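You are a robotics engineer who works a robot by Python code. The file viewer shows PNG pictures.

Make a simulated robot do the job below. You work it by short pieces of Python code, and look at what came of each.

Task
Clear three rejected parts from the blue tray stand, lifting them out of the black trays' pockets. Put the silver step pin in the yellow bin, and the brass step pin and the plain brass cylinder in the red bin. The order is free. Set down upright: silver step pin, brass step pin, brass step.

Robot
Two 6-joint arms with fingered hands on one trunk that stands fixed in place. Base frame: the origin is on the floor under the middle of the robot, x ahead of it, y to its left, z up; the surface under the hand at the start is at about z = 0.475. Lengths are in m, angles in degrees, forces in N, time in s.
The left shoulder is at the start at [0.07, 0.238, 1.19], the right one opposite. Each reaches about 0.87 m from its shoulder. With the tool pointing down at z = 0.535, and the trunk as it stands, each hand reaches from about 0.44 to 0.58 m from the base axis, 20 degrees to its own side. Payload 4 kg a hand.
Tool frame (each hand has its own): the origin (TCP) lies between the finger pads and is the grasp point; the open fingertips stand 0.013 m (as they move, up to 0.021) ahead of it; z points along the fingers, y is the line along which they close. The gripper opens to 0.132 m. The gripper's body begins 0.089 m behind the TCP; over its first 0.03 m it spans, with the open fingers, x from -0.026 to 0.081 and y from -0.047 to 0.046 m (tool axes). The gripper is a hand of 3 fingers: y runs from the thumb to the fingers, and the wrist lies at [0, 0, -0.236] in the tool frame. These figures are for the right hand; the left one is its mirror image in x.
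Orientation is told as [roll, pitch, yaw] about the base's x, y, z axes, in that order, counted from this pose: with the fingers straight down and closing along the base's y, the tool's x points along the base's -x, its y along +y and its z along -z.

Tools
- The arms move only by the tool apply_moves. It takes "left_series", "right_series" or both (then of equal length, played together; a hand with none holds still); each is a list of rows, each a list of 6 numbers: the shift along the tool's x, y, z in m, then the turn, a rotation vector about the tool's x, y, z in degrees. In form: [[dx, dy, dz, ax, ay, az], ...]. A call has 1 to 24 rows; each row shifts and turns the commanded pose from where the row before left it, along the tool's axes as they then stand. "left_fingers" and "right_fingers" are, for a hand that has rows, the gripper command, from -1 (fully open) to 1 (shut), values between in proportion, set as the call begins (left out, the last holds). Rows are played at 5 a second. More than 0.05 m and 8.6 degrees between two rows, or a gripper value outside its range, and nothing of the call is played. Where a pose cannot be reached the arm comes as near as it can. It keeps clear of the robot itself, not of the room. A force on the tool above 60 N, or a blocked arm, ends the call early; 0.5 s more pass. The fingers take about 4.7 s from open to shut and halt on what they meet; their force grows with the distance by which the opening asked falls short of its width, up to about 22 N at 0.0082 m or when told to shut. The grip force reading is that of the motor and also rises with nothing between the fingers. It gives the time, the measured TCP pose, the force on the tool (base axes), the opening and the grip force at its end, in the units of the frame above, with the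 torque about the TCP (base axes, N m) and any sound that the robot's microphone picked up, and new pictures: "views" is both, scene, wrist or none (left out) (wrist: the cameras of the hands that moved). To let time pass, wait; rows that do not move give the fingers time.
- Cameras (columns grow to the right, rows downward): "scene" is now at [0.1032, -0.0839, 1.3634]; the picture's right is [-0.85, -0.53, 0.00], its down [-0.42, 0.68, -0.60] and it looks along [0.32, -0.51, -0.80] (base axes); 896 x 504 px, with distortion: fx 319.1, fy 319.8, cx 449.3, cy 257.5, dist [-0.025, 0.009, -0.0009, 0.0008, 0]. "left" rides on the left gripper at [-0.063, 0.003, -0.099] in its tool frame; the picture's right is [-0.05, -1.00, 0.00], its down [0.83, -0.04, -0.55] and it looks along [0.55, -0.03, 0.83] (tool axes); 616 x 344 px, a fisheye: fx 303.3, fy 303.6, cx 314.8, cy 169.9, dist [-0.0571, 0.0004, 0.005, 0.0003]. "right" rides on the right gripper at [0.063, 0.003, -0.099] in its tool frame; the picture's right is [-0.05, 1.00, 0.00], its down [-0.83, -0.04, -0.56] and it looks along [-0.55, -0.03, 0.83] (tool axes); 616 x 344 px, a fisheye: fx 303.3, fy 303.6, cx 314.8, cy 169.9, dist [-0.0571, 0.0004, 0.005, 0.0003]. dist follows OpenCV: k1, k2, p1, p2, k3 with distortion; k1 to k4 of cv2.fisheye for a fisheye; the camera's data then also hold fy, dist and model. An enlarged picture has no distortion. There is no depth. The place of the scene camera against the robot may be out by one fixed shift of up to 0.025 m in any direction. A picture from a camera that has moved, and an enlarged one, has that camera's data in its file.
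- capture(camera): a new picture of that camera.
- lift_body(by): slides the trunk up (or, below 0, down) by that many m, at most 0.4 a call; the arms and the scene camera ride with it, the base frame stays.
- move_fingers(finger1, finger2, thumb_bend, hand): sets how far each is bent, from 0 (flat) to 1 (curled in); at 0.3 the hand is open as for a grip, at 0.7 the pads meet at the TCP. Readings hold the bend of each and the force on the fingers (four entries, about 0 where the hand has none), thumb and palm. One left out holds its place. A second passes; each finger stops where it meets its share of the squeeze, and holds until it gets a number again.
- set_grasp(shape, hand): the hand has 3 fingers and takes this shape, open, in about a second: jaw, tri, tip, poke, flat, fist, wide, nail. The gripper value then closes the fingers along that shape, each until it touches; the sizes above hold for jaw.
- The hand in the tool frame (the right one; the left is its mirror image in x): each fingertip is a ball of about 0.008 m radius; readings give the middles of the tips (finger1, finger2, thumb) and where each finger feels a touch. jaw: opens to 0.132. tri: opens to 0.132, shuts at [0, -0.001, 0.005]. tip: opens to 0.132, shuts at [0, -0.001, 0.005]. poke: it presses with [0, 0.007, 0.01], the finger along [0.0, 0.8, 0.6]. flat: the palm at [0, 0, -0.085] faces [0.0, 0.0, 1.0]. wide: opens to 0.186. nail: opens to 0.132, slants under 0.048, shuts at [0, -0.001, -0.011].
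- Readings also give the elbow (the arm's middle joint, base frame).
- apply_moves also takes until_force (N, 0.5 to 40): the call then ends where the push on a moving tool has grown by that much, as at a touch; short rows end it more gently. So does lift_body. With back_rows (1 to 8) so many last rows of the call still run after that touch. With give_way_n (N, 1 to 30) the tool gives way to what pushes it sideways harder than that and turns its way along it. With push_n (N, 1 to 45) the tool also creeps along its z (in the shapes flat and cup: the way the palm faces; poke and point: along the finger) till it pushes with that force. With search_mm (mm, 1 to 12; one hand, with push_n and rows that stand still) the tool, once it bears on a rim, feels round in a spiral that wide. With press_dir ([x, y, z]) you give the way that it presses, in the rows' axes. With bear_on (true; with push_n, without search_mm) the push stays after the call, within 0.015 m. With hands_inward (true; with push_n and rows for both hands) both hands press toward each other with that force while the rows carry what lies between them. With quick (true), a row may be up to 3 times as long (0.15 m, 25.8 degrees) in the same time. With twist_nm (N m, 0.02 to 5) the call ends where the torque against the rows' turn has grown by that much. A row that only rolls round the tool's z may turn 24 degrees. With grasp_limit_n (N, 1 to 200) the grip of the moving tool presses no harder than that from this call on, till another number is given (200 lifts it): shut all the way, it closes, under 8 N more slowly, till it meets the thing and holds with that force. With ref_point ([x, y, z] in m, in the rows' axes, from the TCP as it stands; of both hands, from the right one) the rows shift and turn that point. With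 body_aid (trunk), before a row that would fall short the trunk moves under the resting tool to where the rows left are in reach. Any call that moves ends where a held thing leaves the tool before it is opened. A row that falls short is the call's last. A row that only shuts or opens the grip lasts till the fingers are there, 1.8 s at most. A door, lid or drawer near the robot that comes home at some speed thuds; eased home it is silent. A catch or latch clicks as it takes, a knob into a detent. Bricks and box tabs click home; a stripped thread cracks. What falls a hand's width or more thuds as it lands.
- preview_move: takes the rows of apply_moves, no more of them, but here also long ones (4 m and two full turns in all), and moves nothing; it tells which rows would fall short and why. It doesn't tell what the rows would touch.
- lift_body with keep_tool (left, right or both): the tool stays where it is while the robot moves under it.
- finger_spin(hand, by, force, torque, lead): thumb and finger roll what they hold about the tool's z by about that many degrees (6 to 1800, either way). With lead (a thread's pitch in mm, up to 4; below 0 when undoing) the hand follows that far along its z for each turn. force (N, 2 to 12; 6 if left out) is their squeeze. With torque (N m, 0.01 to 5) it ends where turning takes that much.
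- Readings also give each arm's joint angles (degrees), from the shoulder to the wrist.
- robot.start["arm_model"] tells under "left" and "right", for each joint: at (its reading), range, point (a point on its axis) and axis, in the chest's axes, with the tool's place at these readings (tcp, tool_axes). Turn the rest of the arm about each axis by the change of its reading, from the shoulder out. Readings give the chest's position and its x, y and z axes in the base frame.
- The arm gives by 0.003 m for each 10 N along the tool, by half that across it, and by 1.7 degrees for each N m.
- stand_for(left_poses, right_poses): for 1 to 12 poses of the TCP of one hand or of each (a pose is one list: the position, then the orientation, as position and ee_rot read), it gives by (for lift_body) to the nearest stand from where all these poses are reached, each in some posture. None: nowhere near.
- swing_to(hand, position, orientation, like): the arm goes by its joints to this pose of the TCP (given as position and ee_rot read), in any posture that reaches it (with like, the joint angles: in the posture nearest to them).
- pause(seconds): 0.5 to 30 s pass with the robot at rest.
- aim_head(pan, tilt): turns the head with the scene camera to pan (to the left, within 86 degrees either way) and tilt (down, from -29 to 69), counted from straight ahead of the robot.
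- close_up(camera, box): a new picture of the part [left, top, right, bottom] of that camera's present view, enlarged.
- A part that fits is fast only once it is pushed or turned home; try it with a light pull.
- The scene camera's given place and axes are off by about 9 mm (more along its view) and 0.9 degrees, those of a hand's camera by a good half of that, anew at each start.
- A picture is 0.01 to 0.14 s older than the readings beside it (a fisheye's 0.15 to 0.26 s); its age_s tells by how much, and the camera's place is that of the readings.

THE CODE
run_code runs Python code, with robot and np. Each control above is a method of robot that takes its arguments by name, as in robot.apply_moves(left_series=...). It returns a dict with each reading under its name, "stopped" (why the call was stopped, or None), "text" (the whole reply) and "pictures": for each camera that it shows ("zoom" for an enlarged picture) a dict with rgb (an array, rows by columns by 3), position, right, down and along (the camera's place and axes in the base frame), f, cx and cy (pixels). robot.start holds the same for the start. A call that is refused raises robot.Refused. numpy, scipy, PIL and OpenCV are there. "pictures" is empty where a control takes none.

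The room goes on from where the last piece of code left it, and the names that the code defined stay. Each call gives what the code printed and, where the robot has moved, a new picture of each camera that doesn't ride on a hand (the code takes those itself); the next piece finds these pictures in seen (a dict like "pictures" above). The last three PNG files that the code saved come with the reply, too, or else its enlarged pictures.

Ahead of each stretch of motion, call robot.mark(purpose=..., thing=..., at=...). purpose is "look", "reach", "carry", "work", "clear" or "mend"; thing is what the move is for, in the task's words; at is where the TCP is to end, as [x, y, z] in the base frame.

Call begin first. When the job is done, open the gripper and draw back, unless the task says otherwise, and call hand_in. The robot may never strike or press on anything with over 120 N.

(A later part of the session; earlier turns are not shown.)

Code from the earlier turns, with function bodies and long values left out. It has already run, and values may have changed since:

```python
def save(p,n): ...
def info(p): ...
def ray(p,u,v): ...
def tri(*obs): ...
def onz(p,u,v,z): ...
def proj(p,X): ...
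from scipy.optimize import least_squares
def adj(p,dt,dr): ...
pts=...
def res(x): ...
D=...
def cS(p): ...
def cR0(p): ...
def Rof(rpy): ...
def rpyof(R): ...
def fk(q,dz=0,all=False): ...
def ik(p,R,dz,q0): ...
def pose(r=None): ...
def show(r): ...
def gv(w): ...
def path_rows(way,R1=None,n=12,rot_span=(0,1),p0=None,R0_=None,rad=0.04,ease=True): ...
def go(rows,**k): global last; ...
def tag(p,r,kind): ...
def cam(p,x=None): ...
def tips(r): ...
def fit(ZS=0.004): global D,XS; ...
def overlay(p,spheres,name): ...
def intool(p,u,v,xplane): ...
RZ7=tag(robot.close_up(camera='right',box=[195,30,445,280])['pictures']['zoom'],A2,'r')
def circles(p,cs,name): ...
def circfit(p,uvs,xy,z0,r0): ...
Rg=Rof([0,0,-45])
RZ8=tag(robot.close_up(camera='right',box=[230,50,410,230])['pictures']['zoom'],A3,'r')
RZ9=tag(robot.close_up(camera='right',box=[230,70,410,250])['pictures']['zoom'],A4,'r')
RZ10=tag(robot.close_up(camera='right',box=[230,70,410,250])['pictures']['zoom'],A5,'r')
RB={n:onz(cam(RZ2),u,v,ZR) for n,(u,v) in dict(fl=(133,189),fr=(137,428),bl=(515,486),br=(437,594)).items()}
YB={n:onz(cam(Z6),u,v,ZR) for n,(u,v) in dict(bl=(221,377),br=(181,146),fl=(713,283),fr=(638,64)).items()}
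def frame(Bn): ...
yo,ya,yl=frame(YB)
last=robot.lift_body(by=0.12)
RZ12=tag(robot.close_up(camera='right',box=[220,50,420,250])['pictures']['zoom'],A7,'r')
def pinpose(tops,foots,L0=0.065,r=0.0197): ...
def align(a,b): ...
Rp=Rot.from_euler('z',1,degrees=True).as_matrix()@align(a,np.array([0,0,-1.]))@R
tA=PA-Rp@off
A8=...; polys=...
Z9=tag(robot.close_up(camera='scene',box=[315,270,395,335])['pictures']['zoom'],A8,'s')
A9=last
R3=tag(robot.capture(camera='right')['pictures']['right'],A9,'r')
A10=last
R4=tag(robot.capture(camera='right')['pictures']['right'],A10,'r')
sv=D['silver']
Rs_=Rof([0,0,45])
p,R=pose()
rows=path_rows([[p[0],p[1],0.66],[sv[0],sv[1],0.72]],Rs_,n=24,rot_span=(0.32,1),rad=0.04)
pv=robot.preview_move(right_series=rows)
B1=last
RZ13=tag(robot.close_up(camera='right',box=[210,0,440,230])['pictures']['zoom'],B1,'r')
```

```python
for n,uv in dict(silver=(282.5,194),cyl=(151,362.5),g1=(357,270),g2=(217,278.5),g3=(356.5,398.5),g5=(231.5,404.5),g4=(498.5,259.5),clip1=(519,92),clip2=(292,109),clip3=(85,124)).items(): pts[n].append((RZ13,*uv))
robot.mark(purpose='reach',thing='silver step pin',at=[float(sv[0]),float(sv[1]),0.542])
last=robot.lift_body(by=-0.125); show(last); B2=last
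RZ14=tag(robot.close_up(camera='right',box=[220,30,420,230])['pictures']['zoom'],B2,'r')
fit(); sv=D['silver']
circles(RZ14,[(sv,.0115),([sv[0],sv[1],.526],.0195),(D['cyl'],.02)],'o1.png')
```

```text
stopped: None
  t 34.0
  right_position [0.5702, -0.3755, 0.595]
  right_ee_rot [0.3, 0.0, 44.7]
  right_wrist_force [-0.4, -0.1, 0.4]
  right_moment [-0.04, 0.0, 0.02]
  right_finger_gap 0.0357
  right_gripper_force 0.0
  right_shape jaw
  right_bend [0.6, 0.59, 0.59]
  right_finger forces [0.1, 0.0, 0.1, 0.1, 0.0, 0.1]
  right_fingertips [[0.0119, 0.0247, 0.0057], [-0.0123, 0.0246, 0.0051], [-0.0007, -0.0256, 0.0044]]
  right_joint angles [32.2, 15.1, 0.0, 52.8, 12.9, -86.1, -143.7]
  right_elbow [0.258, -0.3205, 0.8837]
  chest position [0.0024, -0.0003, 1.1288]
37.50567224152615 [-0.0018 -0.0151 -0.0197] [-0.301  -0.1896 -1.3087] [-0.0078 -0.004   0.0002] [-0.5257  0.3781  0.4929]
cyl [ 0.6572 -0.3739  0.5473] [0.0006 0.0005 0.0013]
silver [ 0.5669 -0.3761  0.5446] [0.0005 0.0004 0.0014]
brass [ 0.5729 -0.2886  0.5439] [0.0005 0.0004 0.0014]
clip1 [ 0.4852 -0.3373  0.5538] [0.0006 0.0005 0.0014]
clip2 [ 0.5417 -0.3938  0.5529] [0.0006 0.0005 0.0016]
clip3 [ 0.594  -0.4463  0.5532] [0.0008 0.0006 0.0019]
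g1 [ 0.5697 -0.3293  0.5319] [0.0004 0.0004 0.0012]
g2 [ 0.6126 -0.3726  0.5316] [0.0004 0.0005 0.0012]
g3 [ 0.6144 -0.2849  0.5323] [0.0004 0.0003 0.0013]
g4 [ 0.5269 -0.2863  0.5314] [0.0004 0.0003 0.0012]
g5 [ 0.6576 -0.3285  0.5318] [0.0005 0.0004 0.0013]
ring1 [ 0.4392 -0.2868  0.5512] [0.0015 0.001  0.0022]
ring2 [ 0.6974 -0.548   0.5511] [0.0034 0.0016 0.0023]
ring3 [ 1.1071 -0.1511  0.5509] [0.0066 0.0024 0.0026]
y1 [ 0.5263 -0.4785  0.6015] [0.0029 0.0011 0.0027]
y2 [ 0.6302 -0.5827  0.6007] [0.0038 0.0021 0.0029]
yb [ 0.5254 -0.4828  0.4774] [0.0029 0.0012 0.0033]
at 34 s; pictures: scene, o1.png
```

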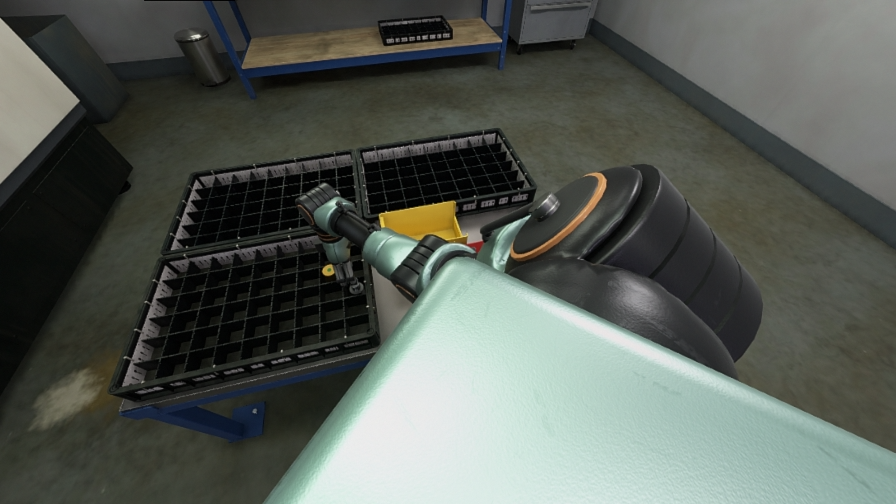

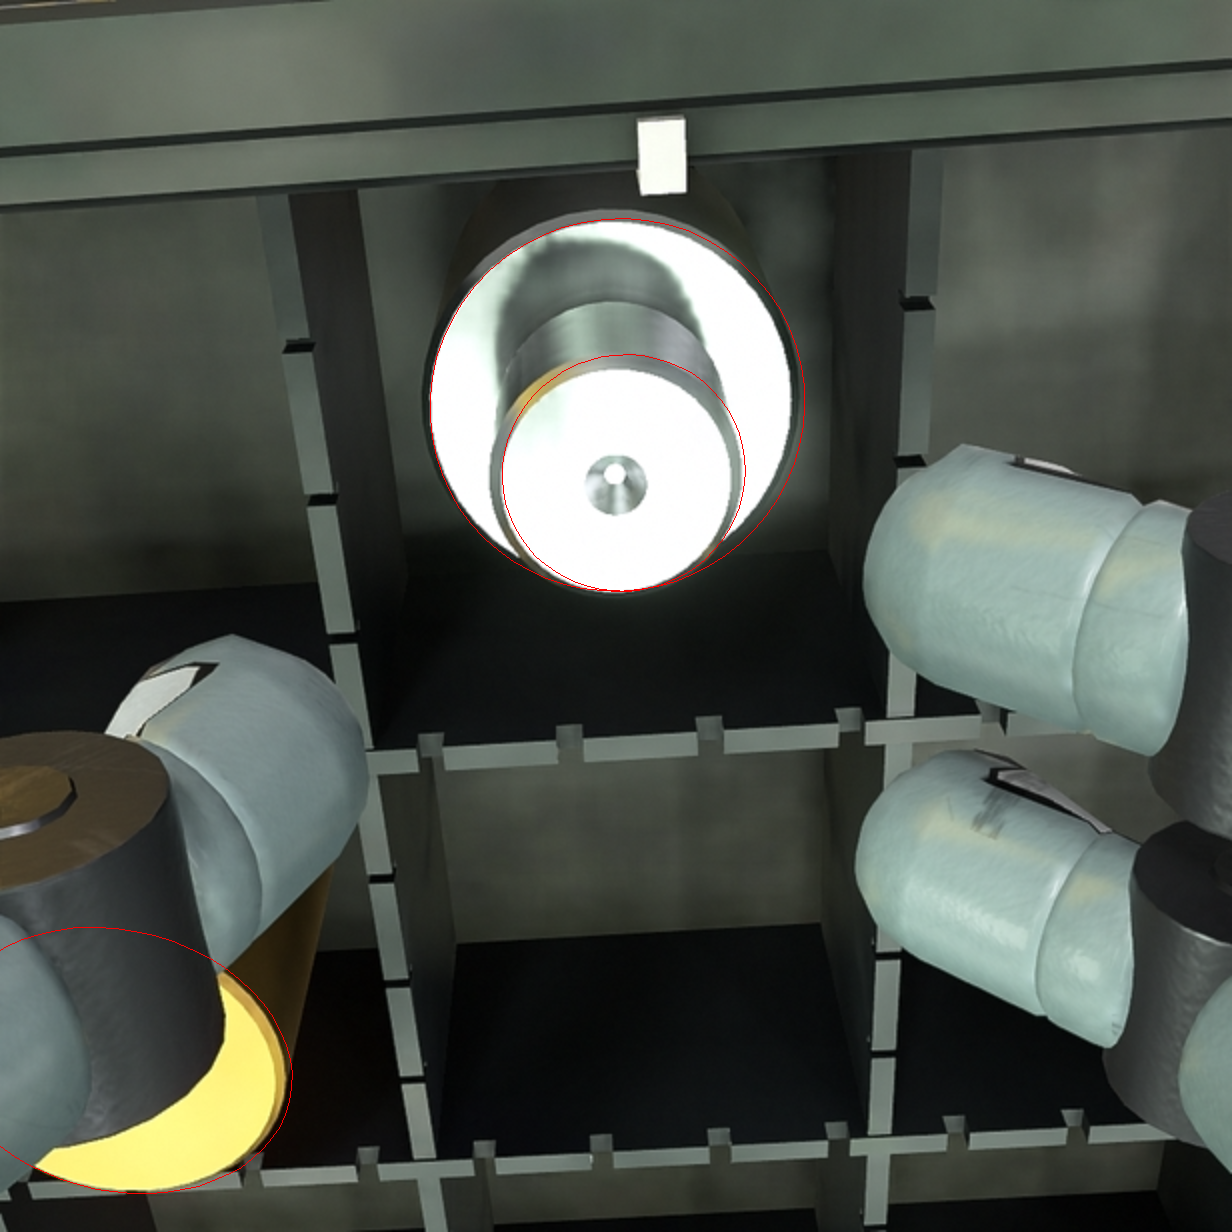

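```python
pts['silver'].append((RZ14,308,242.3)); pts['g1'].append((RZ14,450,365)); pts['clip2'].append((RZ14,331,78))
fit(); sv=D['silver']
s2=onz(cam(RZ14),308,242.3,sv[2]); print(sv,s2)
bb=onz(cam(RZ9),317.3,296,D['brass'][2]); P_,R_=RZ9['tool']; print('brass in tool before grasp',R_.T@(bb-P_))
bb=onz(cam(RZ10),322,311,D['brass'][2]); P_,R_=RZ10['tool']; print('brass in tool after grasp',R_.T@(bb-P_))
print('clip inner',Rs_.T@(onz(cam(RZ14),331,97,0.553)-s2),'wall',Rs_.T@(onz(cam(RZ14),400,79,0.55)-s2))
print('dividers',Rs_.T@(onz(cam(RZ14),170,260,0.532)-s2),Rs_.T@(onz(cam(RZ14),449,210,0.532)-s2))
```

```text
42.579580373753736 [-0.0038 -0.0158 -0.0209] [-0.3125 -0.3297 -1.1917] [-0.0075 -0.003   0.0005] [-0.3272  0.232   0.4476]
cyl [ 0.6575 -0.3735  0.5478] [0.0005 0.0005 0.0013]
silver [ 0.5672 -0.376   0.5453] [0.0003 0.0003 0.0013]
brass [ 0.5735 -0.2883  0.5436] [0.0004 0.0004 0.0013]
clip1 [ 0.4855 -0.3372  0.554 ] [0.0006 0.0005 0.0014]
clip2 [ 0.5426 -0.3934  0.553 ] [0.0004 0.0004 0.0015]
clip3 [ 0.594  -0.4458  0.5543] [0.0008 0.0006 0.0018]
g1 [ 0.5704 -0.3292  0.5321] [0.0003 0.0003 0.0011]
g2 [ 0.613  -0.3724  0.5321] [0.0004 0.0004 0.0012]
g3 [ 0.6147 -0.2847  0.5326] [0.0004 0.0003 0.0012]
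g4 [ 0.5272 -0.2863  0.5315] [0.0004 0.0003 0.0012]
g5 [ 0.6579 -0.3282  0.5322] [0.0005 0.0004 0.0012]
ring1 [ 0.4389 -0.2869  0.5519] [0.0015 0.001  0.0022]
ring2 [ 0.6986 -0.5478  0.5519] [0.0034 0.0016 0.0023]
ring3 [ 1.1081 -0.1501  0.5516] [0.0066 0.0024 0.0026]
y1 [ 0.5263 -0.4781  0.6024] [0.0029 0.0011 0.0027]
y2 [ 0.6302 -0.5819  0.6022] [0.0038 0.002  0.0028]
yb [ 0.5264 -0.4829  0.4775] [0.0029 0.0012 0.0033]
[ 0.5672 -0.376   0.5453] [ 0.5674 -0.3759  0.5453]
brass in tool before grasp [-0.0025  0.0011 -0.0007]
brass in tool after grasp [-0.0044  0.0016 -0.0011]
clip inner [ 0.0269  0.0049 -0.0077] wall [ 0.0283  0.0165 -0.0047]
dividers [-0.0066 -0.0287  0.0133] [-0.0001  0.0289  0.0133]
at 34 s; pictures: none, as the robot has not moved
```

```python
go(path_rows([[s2[0],s2[1],0.563]],Rs_,n=5),right_fingers=gv(0.027)); B3=last
RZ15=tag(robot.close_up(camera='right',box=[230,50,410,230])['pictures']['zoom'],B3,'r')
p,R=pose(); print(R.T@(s2-p))
circles(RZ15,[(s2,.0118),([s2[0],s2[1],.525],.02)]+[([t[0],t[1],s2[2]],.008) for t in tips(last)],'o1.png')
print(proj(cam(RZ15),s2)*2)
```

```text
max step 0.0095 0.13
stopped: None
  t 35.4
  right_position [0.5672, -0.3773, 0.5643]
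  right_ee_rot [0.0, 0.3, 45.1]
  right_wrist_force [-0.5, -0.7, 0.8]
  right_moment [0.02, 0.02, 0.0]
  right_finger_gap 0.0265
  right_gripper_force 0.1
  right_shape jaw
  right_bend [0.62, 0.62, 0.62]
  right_finger forces [0.0, 0.1, 0.0, 0.1, 0.0, 0.0]
  right_fingertips [[0.0116, 0.0211, 0.0049], [-0.0119, 0.0209, 0.0048], [-0.0005, -0.0233, 0.0047]]
  right_joint angles [33.5, 14.2, 0.0, 45.2, 11.9, -79.6, -145.3]
  right_elbow [0.2648, -0.316, 0.8872]
  chest position [0.0026, -0.0004, 1.1288]
[-0.0012  0.0008  0.019 ]
[[605.1063 581.0155]]
at 35 s; pictures: scene, o1.png
```

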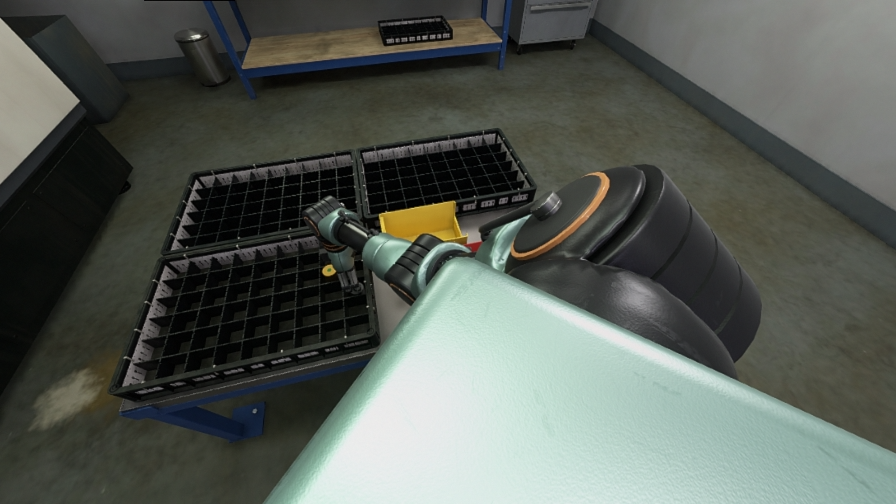

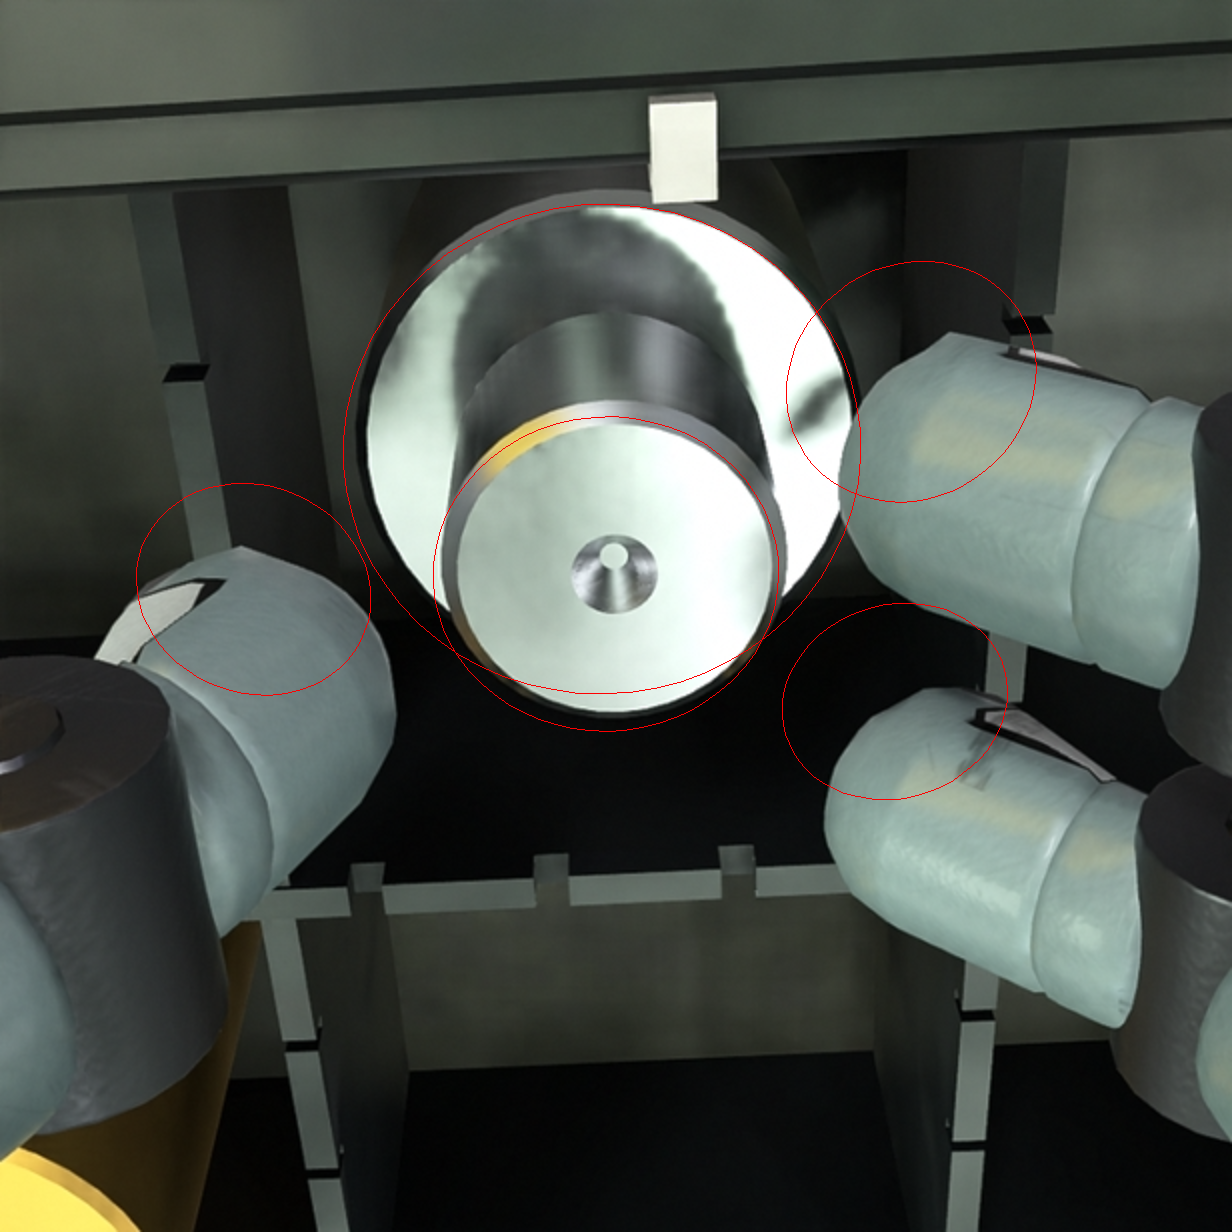

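```python
s3=onz(cam(RZ15),307,287,0.5448); print(R.T@(s3-p))
tg=(s2+s3)/2
go(path_rows([[tg[0],tg[1],0.557],[tg[0],tg[1],0.5425]],Rs_,n=7,rad=0.004),until_force=3); B4=last
RZ16=tag(robot.close_up(camera='right',box=[230,70,410,250])['pictures']['zoom'],B4,'r'); save(RZ16,'rz16.png')
p,R=pose(); print(R.T@(tg-p))
```

```text
[-0.0009  0.0015  0.0195]
max step 0.0047 0.07
stopped: None
  t 37.1
  right_position [0.5668, -0.3758, 0.5398]
  right_ee_rot [0.0, -0.3, 45.2]
  right_wrist_force [0.1, -0.1, -0.3]
  right_moment [-0.04, -0.01, -0.02]
  right_finger_gap 0.0266
  right_gripper_force 0.1
  right_shape jaw
  right_bend [0.62, 0.62, 0.61]
  right_finger forces [0.0, 0.0, 0.0, 0.1, 0.0, 0.0]
  right_fingertips [[0.0116, 0.0211, 0.0049], [-0.0119, 0.0209, 0.0048], [-0.0005, -0.0233, 0.0047]]
  right_joint angles [35.5, 13.5, 0.0, 37.4, 11.7, -73.6, -146.4]
  right_elbow [0.2749, -0.3122, 0.8907]
  chest position [0.0026, -0.0004, 1.1288]
[-0.0002 -0.0002 -0.0053]
at 37 s; pictures: scene, rz16.png
```

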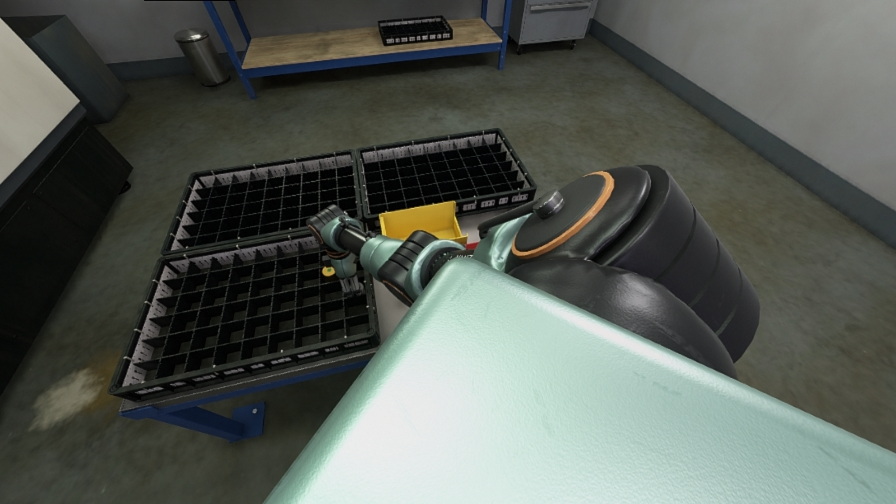

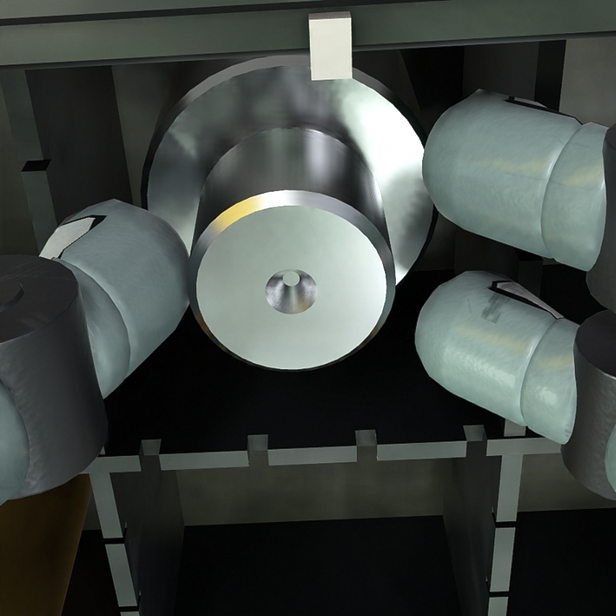

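```python
go([[0,-0.0015,0,0,0,0]]+[[0,0,0,0,0,0]]*8,right_fingers=1); B5=last
RZ17=tag(robot.close_up(camera='right',box=[230,70,410,250])['pictures']['zoom'],B5,'r'); save(RZ17,'rz17.png')
ff=last['right_finger forces']
if min(ff[0],ff[1],ff[4])>3:
    PY=yo+0.115*ya+0.012*yl
    robot.mark(purpose='carry',thing='silver step pin',at=[float(PY[0]),float(PY[1]),0.539])
    p,R=pose(); go(path_rows([p+[0,0,0.035]],R,n=5)); B6=last
    RZ18=tag(robot.close_up(camera='right',box=[220,50,420,250])['pictures']['zoom'],B6,'r'); save(RZ18,'rz18.png')
    Z10=tag(robot.close_up(camera='scene',box=[315,255,395,315])['pictures']['zoom'],B6,'s'); save(Z10,'z10.png')
```

```text
stopped: None
  t 39.4
  right_position [0.5688, -0.3766, 0.5391]
  right_ee_rot [0.0, -0.3, 45.2]
  right_wrist_force [0.4, 0.4, 0.2]
  right_mean force [0.36, -0.56, 0.12]
  right_moment [0.01, 0.0, -0.01]
  right_finger_gap 0.016
  right_gripper_force 21.9
  right_shape jaw
  right_bend [0.67, 0.67, 0.64]
  right_finger forces [9.8, 9.5, 0.1, 0.1, 19.7, 0.0]
  right_fingertips [[0.0118, 0.0143, 0.0056], [-0.0117, 0.0128, 0.0053], [0.0008, -0.0176, 0.0025]]
  right_touch [[0.0079, 0.0106, 0.0046], [-0.0084, 0.0092, 0.0049], [0.0011, -0.0109, 0.0032]]
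  right_joint angles [36.1, 13.5, 0.0, 36.4, 11.6, -73.2, -146.6]
  right_elbow [0.2771, -0.3133, 0.8965]
  chest position [0.0031, -0.0004, 1.1275]
max step 0.0104 0.0
stopped: None
  t 41.5
  right_position [0.5679, -0.3759, 0.5737]
  right_ee_rot [0.1, -0.3, 45.2]
  right_wrist_force [-0.9, 0.1, -5.0]
  right_moment [-0.02, -0.02, -0.01]
  right_finger_gap 0.016
  right_gripper_force 21.8
  right_shape jaw
  right_bend [0.67, 0.67, 0.64]
  right_finger forces [9.9, 9.5, 0.0, 0.1, 19.1, 0.1]
  right_fingertips [[0.0118, 0.0143, 0.0056], [-0.0117, 0.0128, 0.0053], [0.0008, -0.0176, 0.0025]]
  right_touch [[0.0082, 0.0106, 0.005], [-0.0078, 0.0091, 0.0057], [0.0007, -0.0114, 0.0042]]
  right_joint angles [32.3, 14.6, 0.0, 49.2, 12.6, -82.2, -144.8]
  right_elbow [0.2608, -0.3166, 0.8834]
  chest position [0.0033, -0.0006, 1.1275]
at 42 s; pictures: scene, rz17.png, rz18.png, z10.png
```

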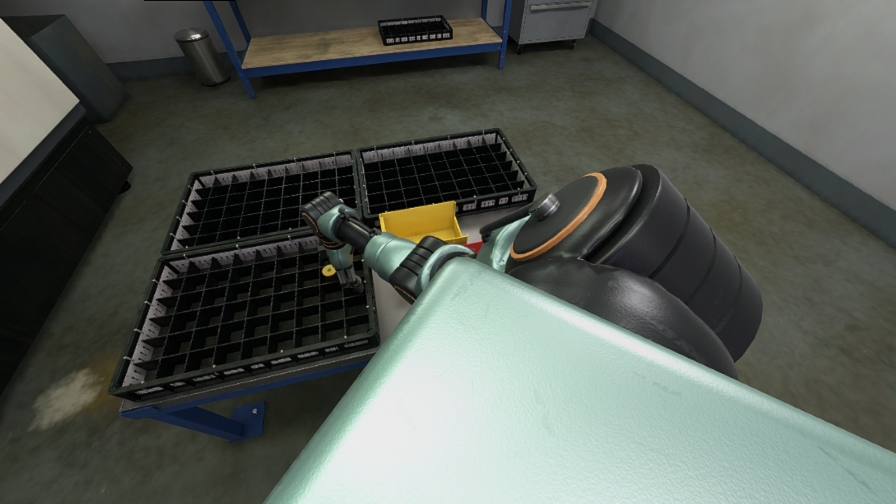

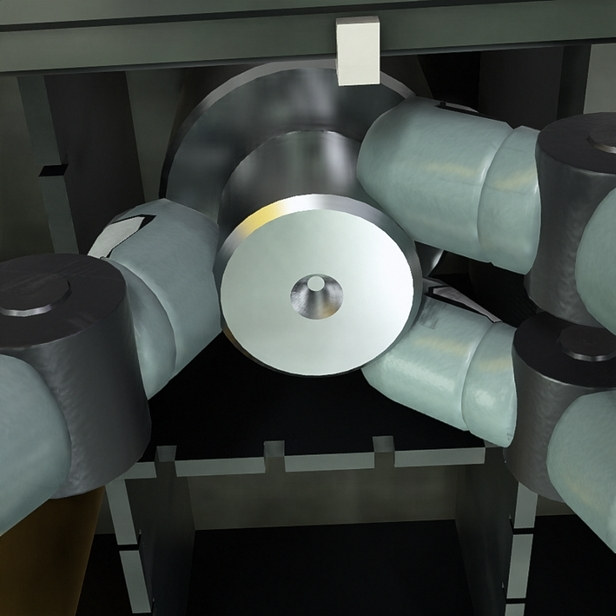

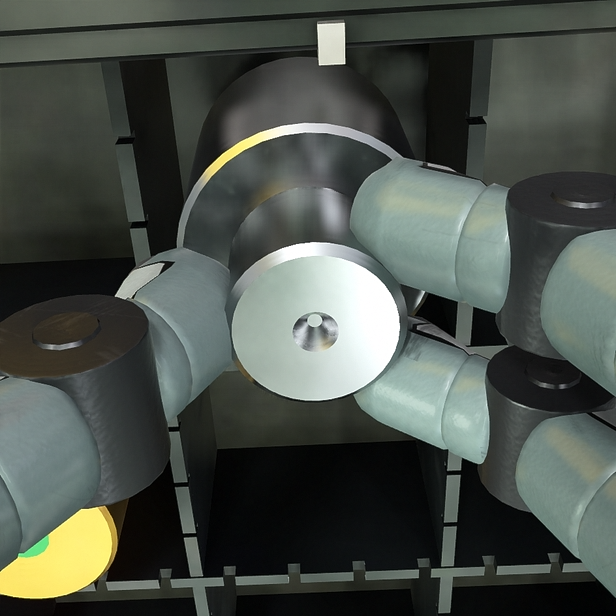

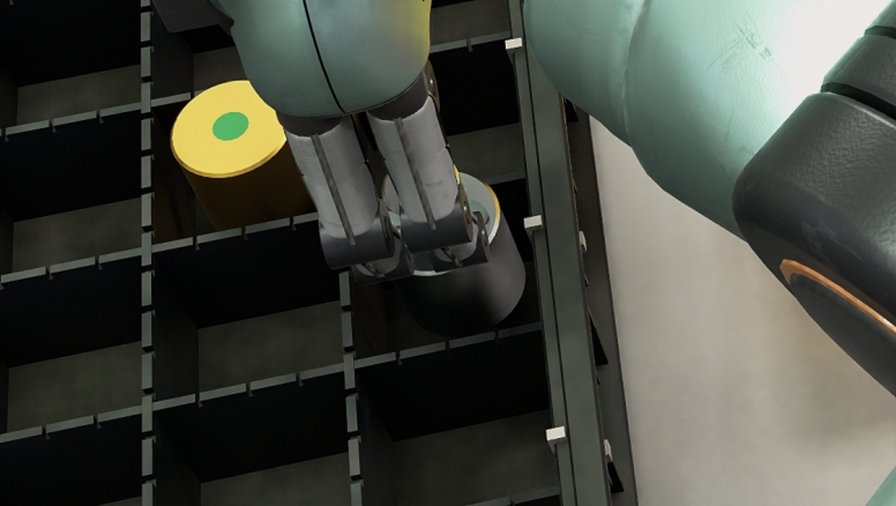

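```python
def lean1(p,top,ztop,foots,L,r=0.0199):
    T=onz(cam(p),*top,ztop)
    def f(x):
        a=np.array([x[0],x[1],-1.]); a/=np.linalg.norm(a); out=[]
        for u,v in foots:
            C=T+a*L; o,d=ray(cam(p),u,v); X=o+d*((C-o)@a)/(d@a); out.append((np.linalg.norm(X-C)-r)/0.0003)
        return out
    s=least_squares(f,[0,0]); a=np.array([s.x[0],s.x[1],-1.]); a/=np.linalg.norm(a); print('axis',a,s.fun.round(1),'lean',np.degrees(np.arccos(-a[2])))
    return T,a
p,R=pose()
lean1(RZ7,(274,207),0.5445,[(280,84),(235,105),(322,108)],0.063)
T,a=lean1(RZ18,(315,332),p[2]+0.0057,[(300,57),(228,87),(385,92)],0.063)
Ry=Rof([0,0,-45])
rows=path_rows([[p[0],p[1],0.69],[PY[0],PY[1],0.69]],Ry,n=24,rot_span=(0.32,1),rad=0.04)
print(PY,path_rows.pos[6:14])
pv=robot.preview_move(right_series=rows); print(pv['text'])
assert 'every row is in reach' in pv['text']
go(rows); B7=last
R5=tag(robot.capture(camera='right')['pictures']['right'],B7,'r')
polys(R5,[[RB[k] for k in('bl','br','fr','fl')],[YB[k] for k in('bl','br','fr','fl')]],'o1.png')
Z11=tag(robot.close_up(camera='scene',box=[360,160,500,265])['pictures']['zoom'],B7,'s'); save(Z11,'z11.png')
```

```text
axis [ 0.001  -0.0022 -1.    ] [ 0.6 -0.5 -0.5] lean 0.13743618171778163
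axis [ 0.0038 -0.0056 -1.    ] [-0.7  0.5  0.5] lean 0.3858468699689129
max step 0.0212 8.27
[ 0.4871 -0.6004  0.602 ] [[ 0.5679 -0.3759  0.6268]
 [ 0.5679 -0.3759  0.6435]
 [ 0.5675 -0.3769  0.6617]
 [ 0.5648 -0.3846  0.679 ]
 [ 0.5588 -0.401   0.6887]
 [ 0.5518 -0.4206  0.69  ]
 [ 0.5446 -0.4405  0.69  ]
 [ 0.5374 -0.4605  0.69  ]]
every row is in reach
right fingertips at the last pose, as now bent (base frame): [[0.488, -0.582, 0.687], [0.504, -0.599, 0.687], [0.474, -0.612, 0.689]]
stopped: None
  t 46.8
  right_position [0.4868, -0.6023, 0.6917]
  right_ee_rot [0.0, -0.2, -45.2]
  right_wrist_force [0.0, 0.1, -5.1]
  right_moment [-0.07, 0.0, 0.01]
  right_finger_gap 0.0159
  right_gripper_force 22.3
  right_shape jaw
  right_bend [0.67, 0.67, 0.64]
  right_finger forces [10.4, 9.5, 0.1, 0.0, 19.4, 0.1]
  right_fingertips [[0.0118, 0.0143, 0.0056], [-0.0117, 0.0128, 0.0053], [0.0008, -0.0176, 0.0025]]
  right_touch [[0.0079, 0.0099, 0.0048], [-0.0077, 0.0088, 0.0051], [0.0007, -0.0107, 0.0035]]
  right_joint angles [26.0, 45.1, 0.0, 58.8, 39.5, -92.4, -66.4]
  right_elbow [0.1938, -0.465, 0.9385]
  chest position [0.0039, -0.0014, 1.1296]
at 47 s; pictures: scene, o1.png, z11.png
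```

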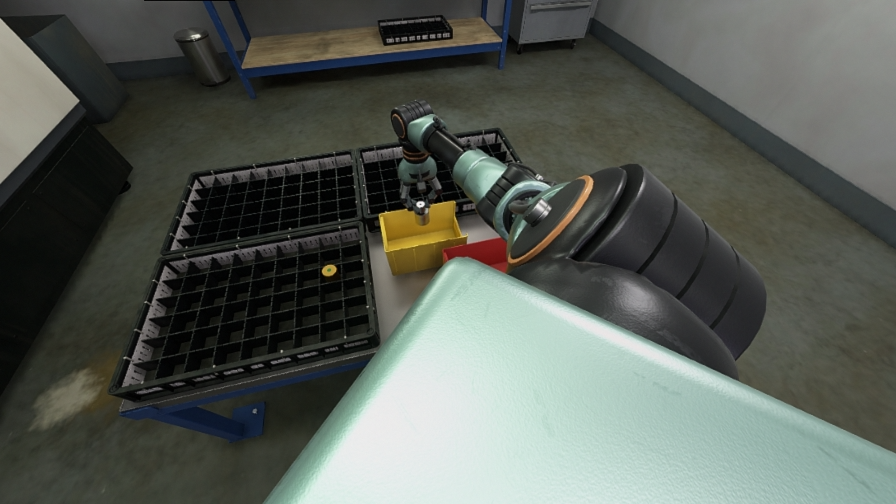

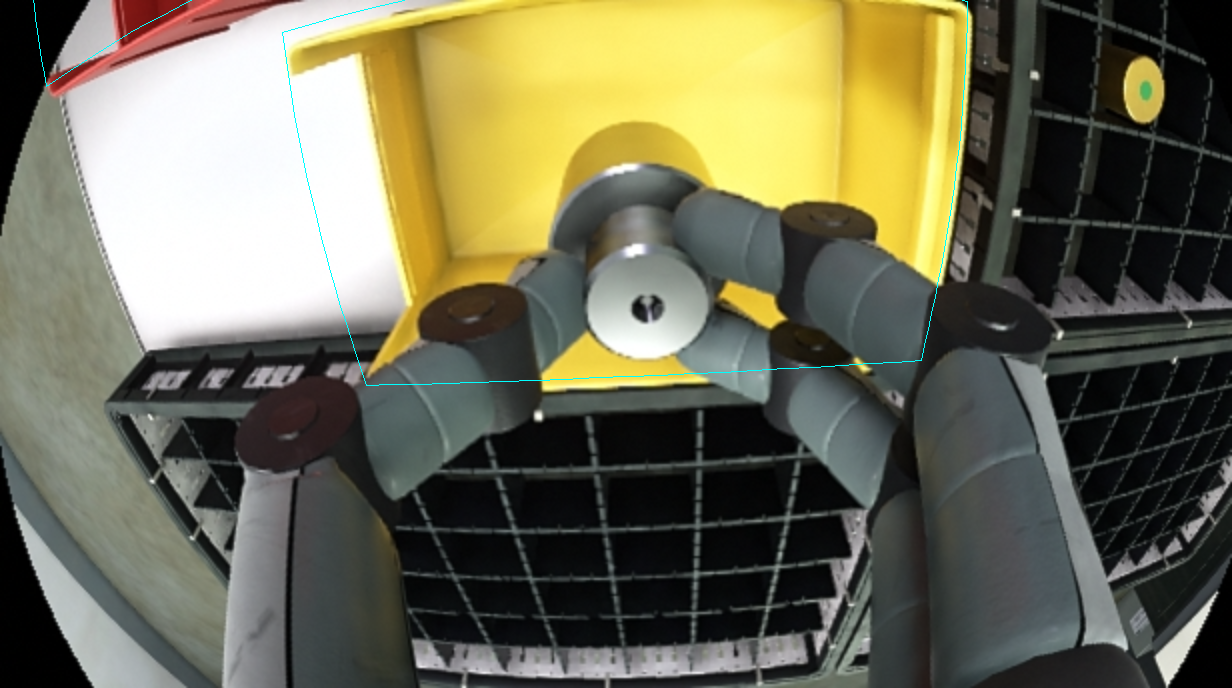

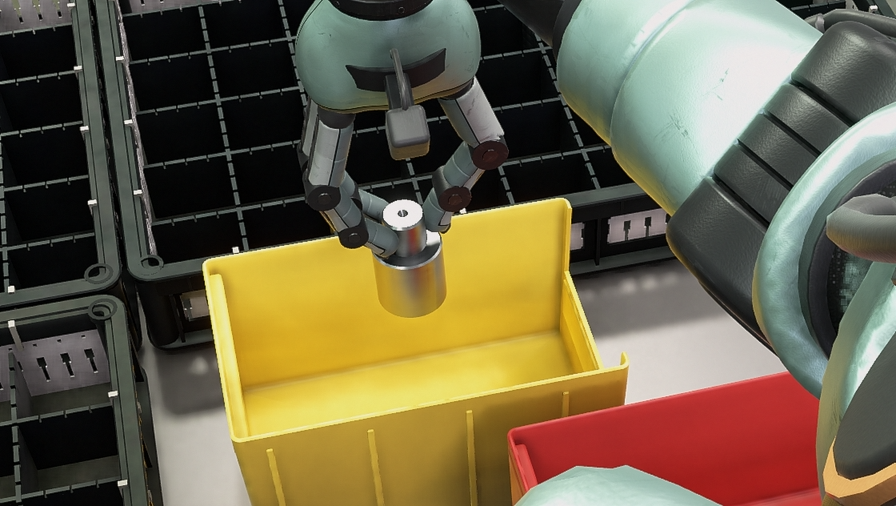

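```python
last=robot.lift_body(by=-0.14); show(last)
assert last['stopped'] is None
p,R=pose()
rows=path_rows([[p[0],p[1],0.530]],R,n=12,ease=False)
pv=robot.preview_move(right_series=rows); print(pv['text'])
assert 'every row is in reach' in pv['text']
go(rows,until_force=4); B8=last
R6=tag(robot.capture(camera='right')['pictures']['right'],B8,'r'); polys(R6,[],'o1.png')
```

```text
stopped: None
  t 49.0
  right_position [0.4865, -0.6005, 0.5542]
  right_ee_rot [0.0, -0.1, -45.1]
  right_wrist_force [-0.2, -0.8, -4.9]
  right_moment [0.0, 0.0, 0.02]
  right_finger_gap 0.0159
  right_gripper_force 22.4
  right_shape jaw
  right_bend [0.67, 0.67, 0.64]
  right_finger forces [10.4, 9.6, 0.0, 0.0, 19.6, 0.0]
  right_fingertips [[0.0118, 0.0143, 0.0056], [-0.0117, 0.0128, 0.0053], [0.0008, -0.0176, 0.0025]]
  right_touch [[0.0082, 0.0103, 0.0049], [-0.0084, 0.0088, 0.0053], [0.001, -0.0108, 0.0045]]
  right_joint angles [26.2, 45.1, 0.0, 58.9, 39.4, -92.6, -66.4]
  right_elbow [0.1963, -0.4661, 0.8001]
  chest position [0.0024, -0.0012, 0.9886]
max step 0.002 0.0
every row is in reach
right fingertips at the last pose, as now bent (base frame): [[0.488, -0.582, 0.523], [0.504, -0.6, 0.523], [0.474, -0.612, 0.525]]
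stopped: stopped in row 9 (right hand): the force on the tool changed by as much as was asked; the commanded pose now lies on the row's line, as far along as the tool got
  t 51.4
  right_position [0.4856, -0.5994, 0.5399]
  right_ee_rot [0.1, -0.1, -45.1]
  right_wrist_force [-0.3, -0.3, -3.0]
  right_moment [0.0, 0.0, 0.0]
  right_finger_gap 0.0159
  right_gripper_force 22.1
  right_shape jaw
  right_bend [0.67, 0.67, 0.64]
  right_finger forces [10.5, 9.6, 0.0, 0.0, 20.1, 0.0]
  right_fingertips [[0.0118, 0.0143, 0.0056], [-0.0117, 0.0128, 0.0053], [0.0008, -0.0176, 0.0025]]
  right_touch [[0.0074, 0.0103, 0.0054], [-0.0082, 0.0091, 0.0055], [0.001, -0.011, 0.0036]]
  right_joint angles [26.1, 44.2, 0.0, 57.0, 38.7, -90.7, -67.2]
  right_elbow [0.1996, -0.4588, 0.7955]
  chest position [0.0023, -0.001, 0.9885]
at 51 s; pictures: scene, o1.png
```

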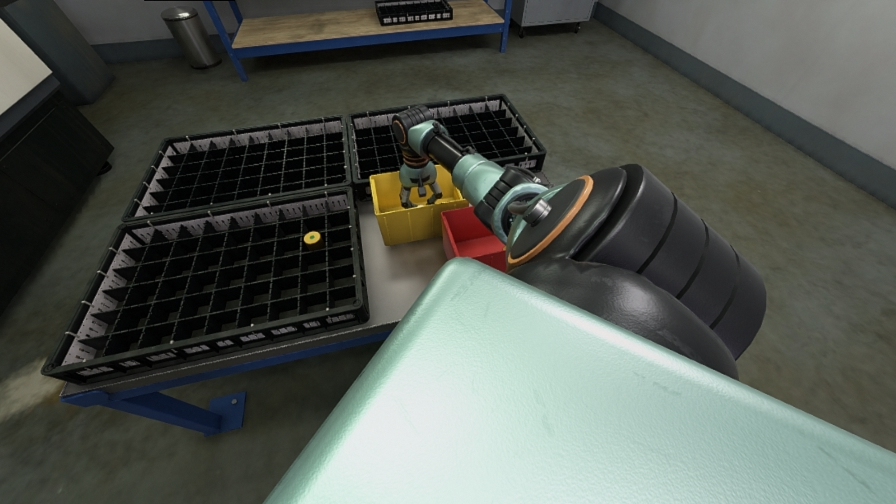

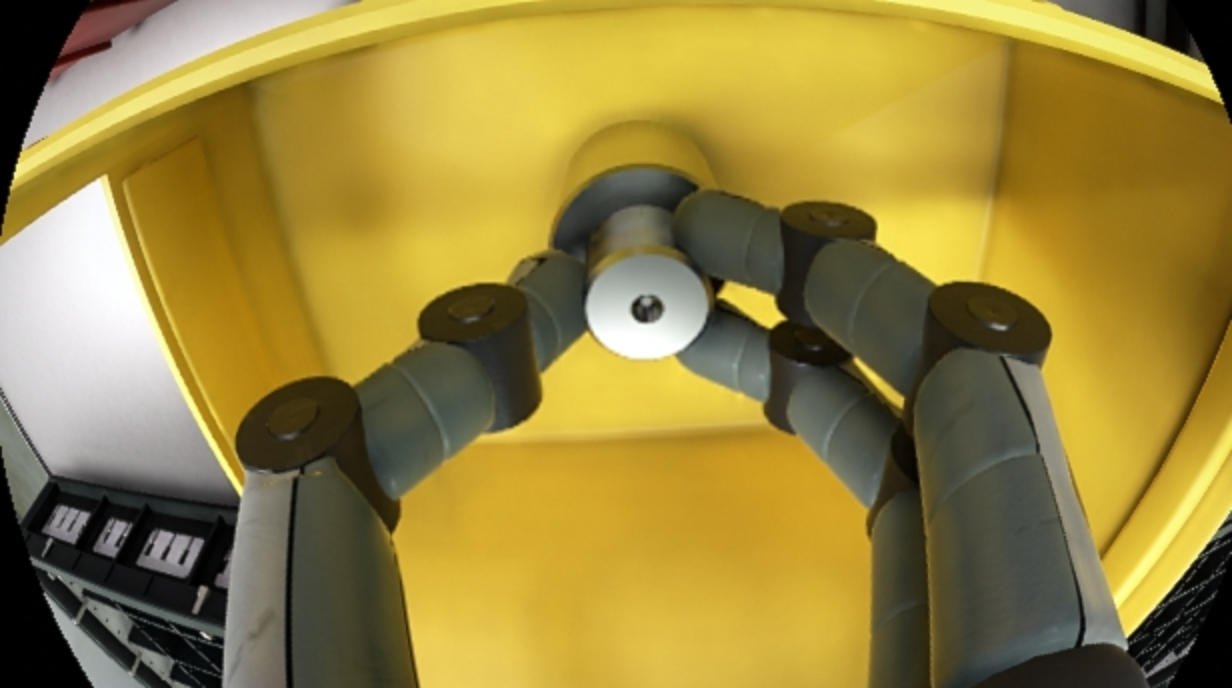

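```python
p,R=pose()
robot.mark(purpose='clear',thing='silver step pin',at=[float(p[0]),float(p[1]),0.65])
go([[0,0,0.0007,0,0,0]]+[[0,0,0,0,0,0]]*5,right_fingers=gv(0.050)); B9=last
R7=tag(robot.capture(camera='right')['pictures']['right'],B9,'r'); polys(R7,[],'o1.png')
cy=D['cyl']; p,R=pose()
rows=path_rows([[p[0],p[1],0.65],[cy[0],cy[1],0.635]],Rg,n=18,rad=0.035)
pv=robot.preview_move(right_series=rows); print(pv['text'])
```

```text
stopped: None
  t 53.7
  right_position [0.485, -0.5995, 0.5388]
  right_ee_rot [0.0, -0.1, -45.1]
  right_wrist_force [-0.2, -0.5, 0.1]
  right_mean force [-0.12, -0.08, -0.01]
  right_moment [0.0, -0.01, -0.01]
  right_finger_gap 0.0503
  right_gripper_force 0.0
  right_shape jaw
  right_bend [0.55, 0.55, 0.55]
  right_finger forces [0.1, 0.0, 0.1, 0.0, 0.0, 0.0]
  right_fingertips [[0.0118, 0.0329, 0.0049], [-0.0117, 0.0332, 0.0054], [0.0005, -0.0339, 0.0035]]
  right_joint angles [26.2, 44.1, 0.0, 56.7, 38.6, -90.5, -67.4]
  right_elbow [0.1998, -0.464, 0.7945]
  chest position [0.0021, -0.0007, 0.9886]
max step 0.0317 0.01
every row is in reach
right fingertips at the last pose, as now bent (base frame): [[0.674, -0.342, 0.629], [0.691, -0.359, 0.629], [0.635, -0.398, 0.63]]
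at 54 s; pictures: scene, o1.png
```

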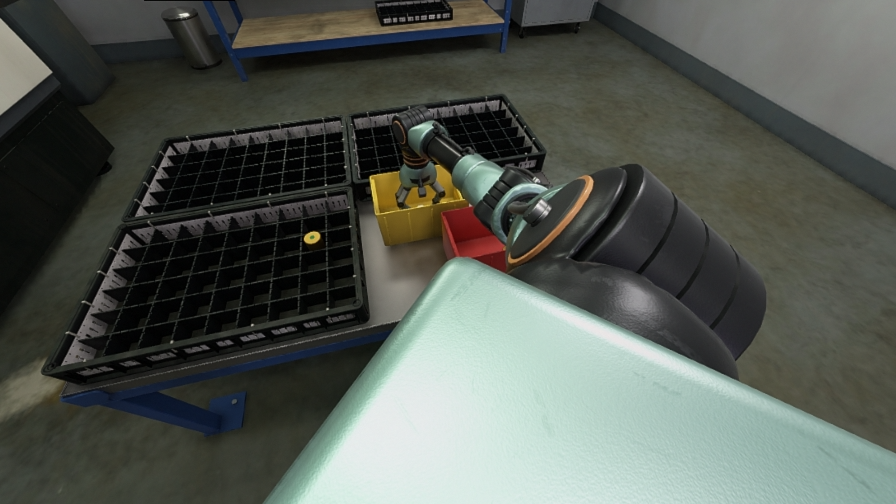

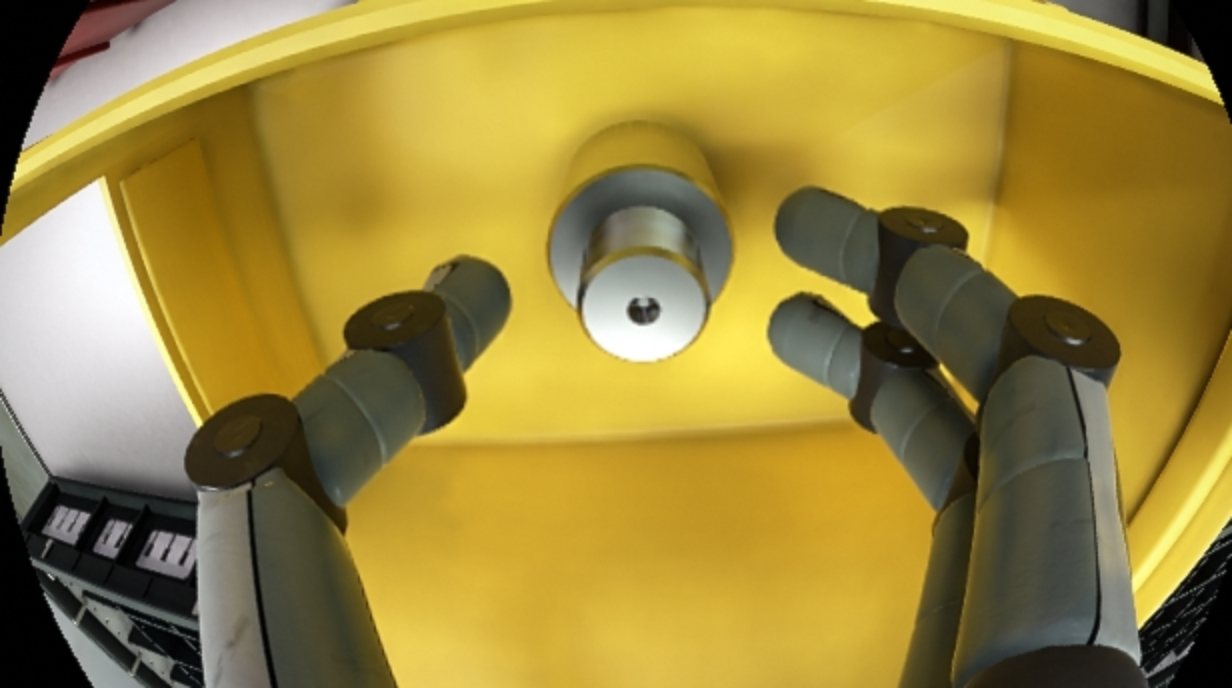

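```python
rows=path_rows([[p[0],p[1],0.655],[cy[0],cy[1],0.615]],Rg,n=18,rad=0.035)
pv=robot.preview_move(right_series=rows); assert 'every row is in reach' in pv['text']
robot.mark(purpose='reach',thing='plain brass cylinder',at=[float(cy[0]),float(cy[1]),0.545])
go(rows); C1=last
assert last['stopped'] is None
RZ19=tag(robot.close_up(camera='right',box=[220,20,420,220])['pictures']['zoom'],C1,'r')
last=robot.lift_body(by=-0.04); show(last); C2=last
RZ20=tag(robot.close_up(camera='right',box=[220,30,420,230])['pictures']['zoom'],C2,'r')
circles(RZ19,[(cy,.02),(D['g2'],.001),(D['g5'],.001)],'o1.png')
circles(RZ20,[(cy,.02),(D['g2'],.001),(D['g5'],.001)]+[([t[0],t[1],cy[2]],.008) for t in tips(last)],'o2.png')
```

```text
max step 0.0322 0.01
stopped: None
  t 57.8
  right_position [0.6597, -0.3736, 0.6153]
  right_ee_rot [0.0, -0.1, -45.1]
  right_wrist_force [-0.9, 0.2, 0.0]
  right_moment [0.02, 0.04, -0.03]
  right_finger_gap 0.0503
  right_gripper_force 0.0
  right_shape jaw
  right_bend [0.55, 0.55, 0.55]
  right_finger forces [0.0, 0.0, 0.1, 0.0, 0.0, 0.0]
  right_fingertips [[0.0118, 0.0329, 0.0049], [-0.0117, 0.0332, 0.0054], [0.0005, -0.0339, 0.0035]]
  right_joint angles [56.2, 13.5, 0.0, 41.0, 7.4, -97.5, -55.2]
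  right_elbow [0.3464, -0.3173, 0.8392]
  chest position [0.0022, -0.0003, 0.9886]
stopped: None
  t 58.8
  right_position [0.6596, -0.3737, 0.5759]
  right_ee_rot [0.0, 0.0, -45.1]
  right_wrist_force [-0.1, -0.1, 0.1]
  right_moment [0.01, -0.02, -0.02]
  right_finger_gap 0.0503
  right_gripper_force 0.0
  right_shape jaw
  right_bend [0.55, 0.55, 0.55]
  right_finger forces [0.1, 0.0, 0.0, 0.0, 0.0, 0.0]
  right_fingertips [[0.0118, 0.0329, 0.0049], [-0.0117, 0.0332, 0.0054], [0.0005, -0.0339, 0.0035]]
  right_joint angles [56.2, 13.5, 0.0, 40.9, 7.5, -97.5, -55.2]
  right_elbow [0.3455, -0.3144, 0.8001]
  chest position [0.0029, 0.0014, 0.9486]
at 59 s; pictures: scene, o1.png, o2.png
```

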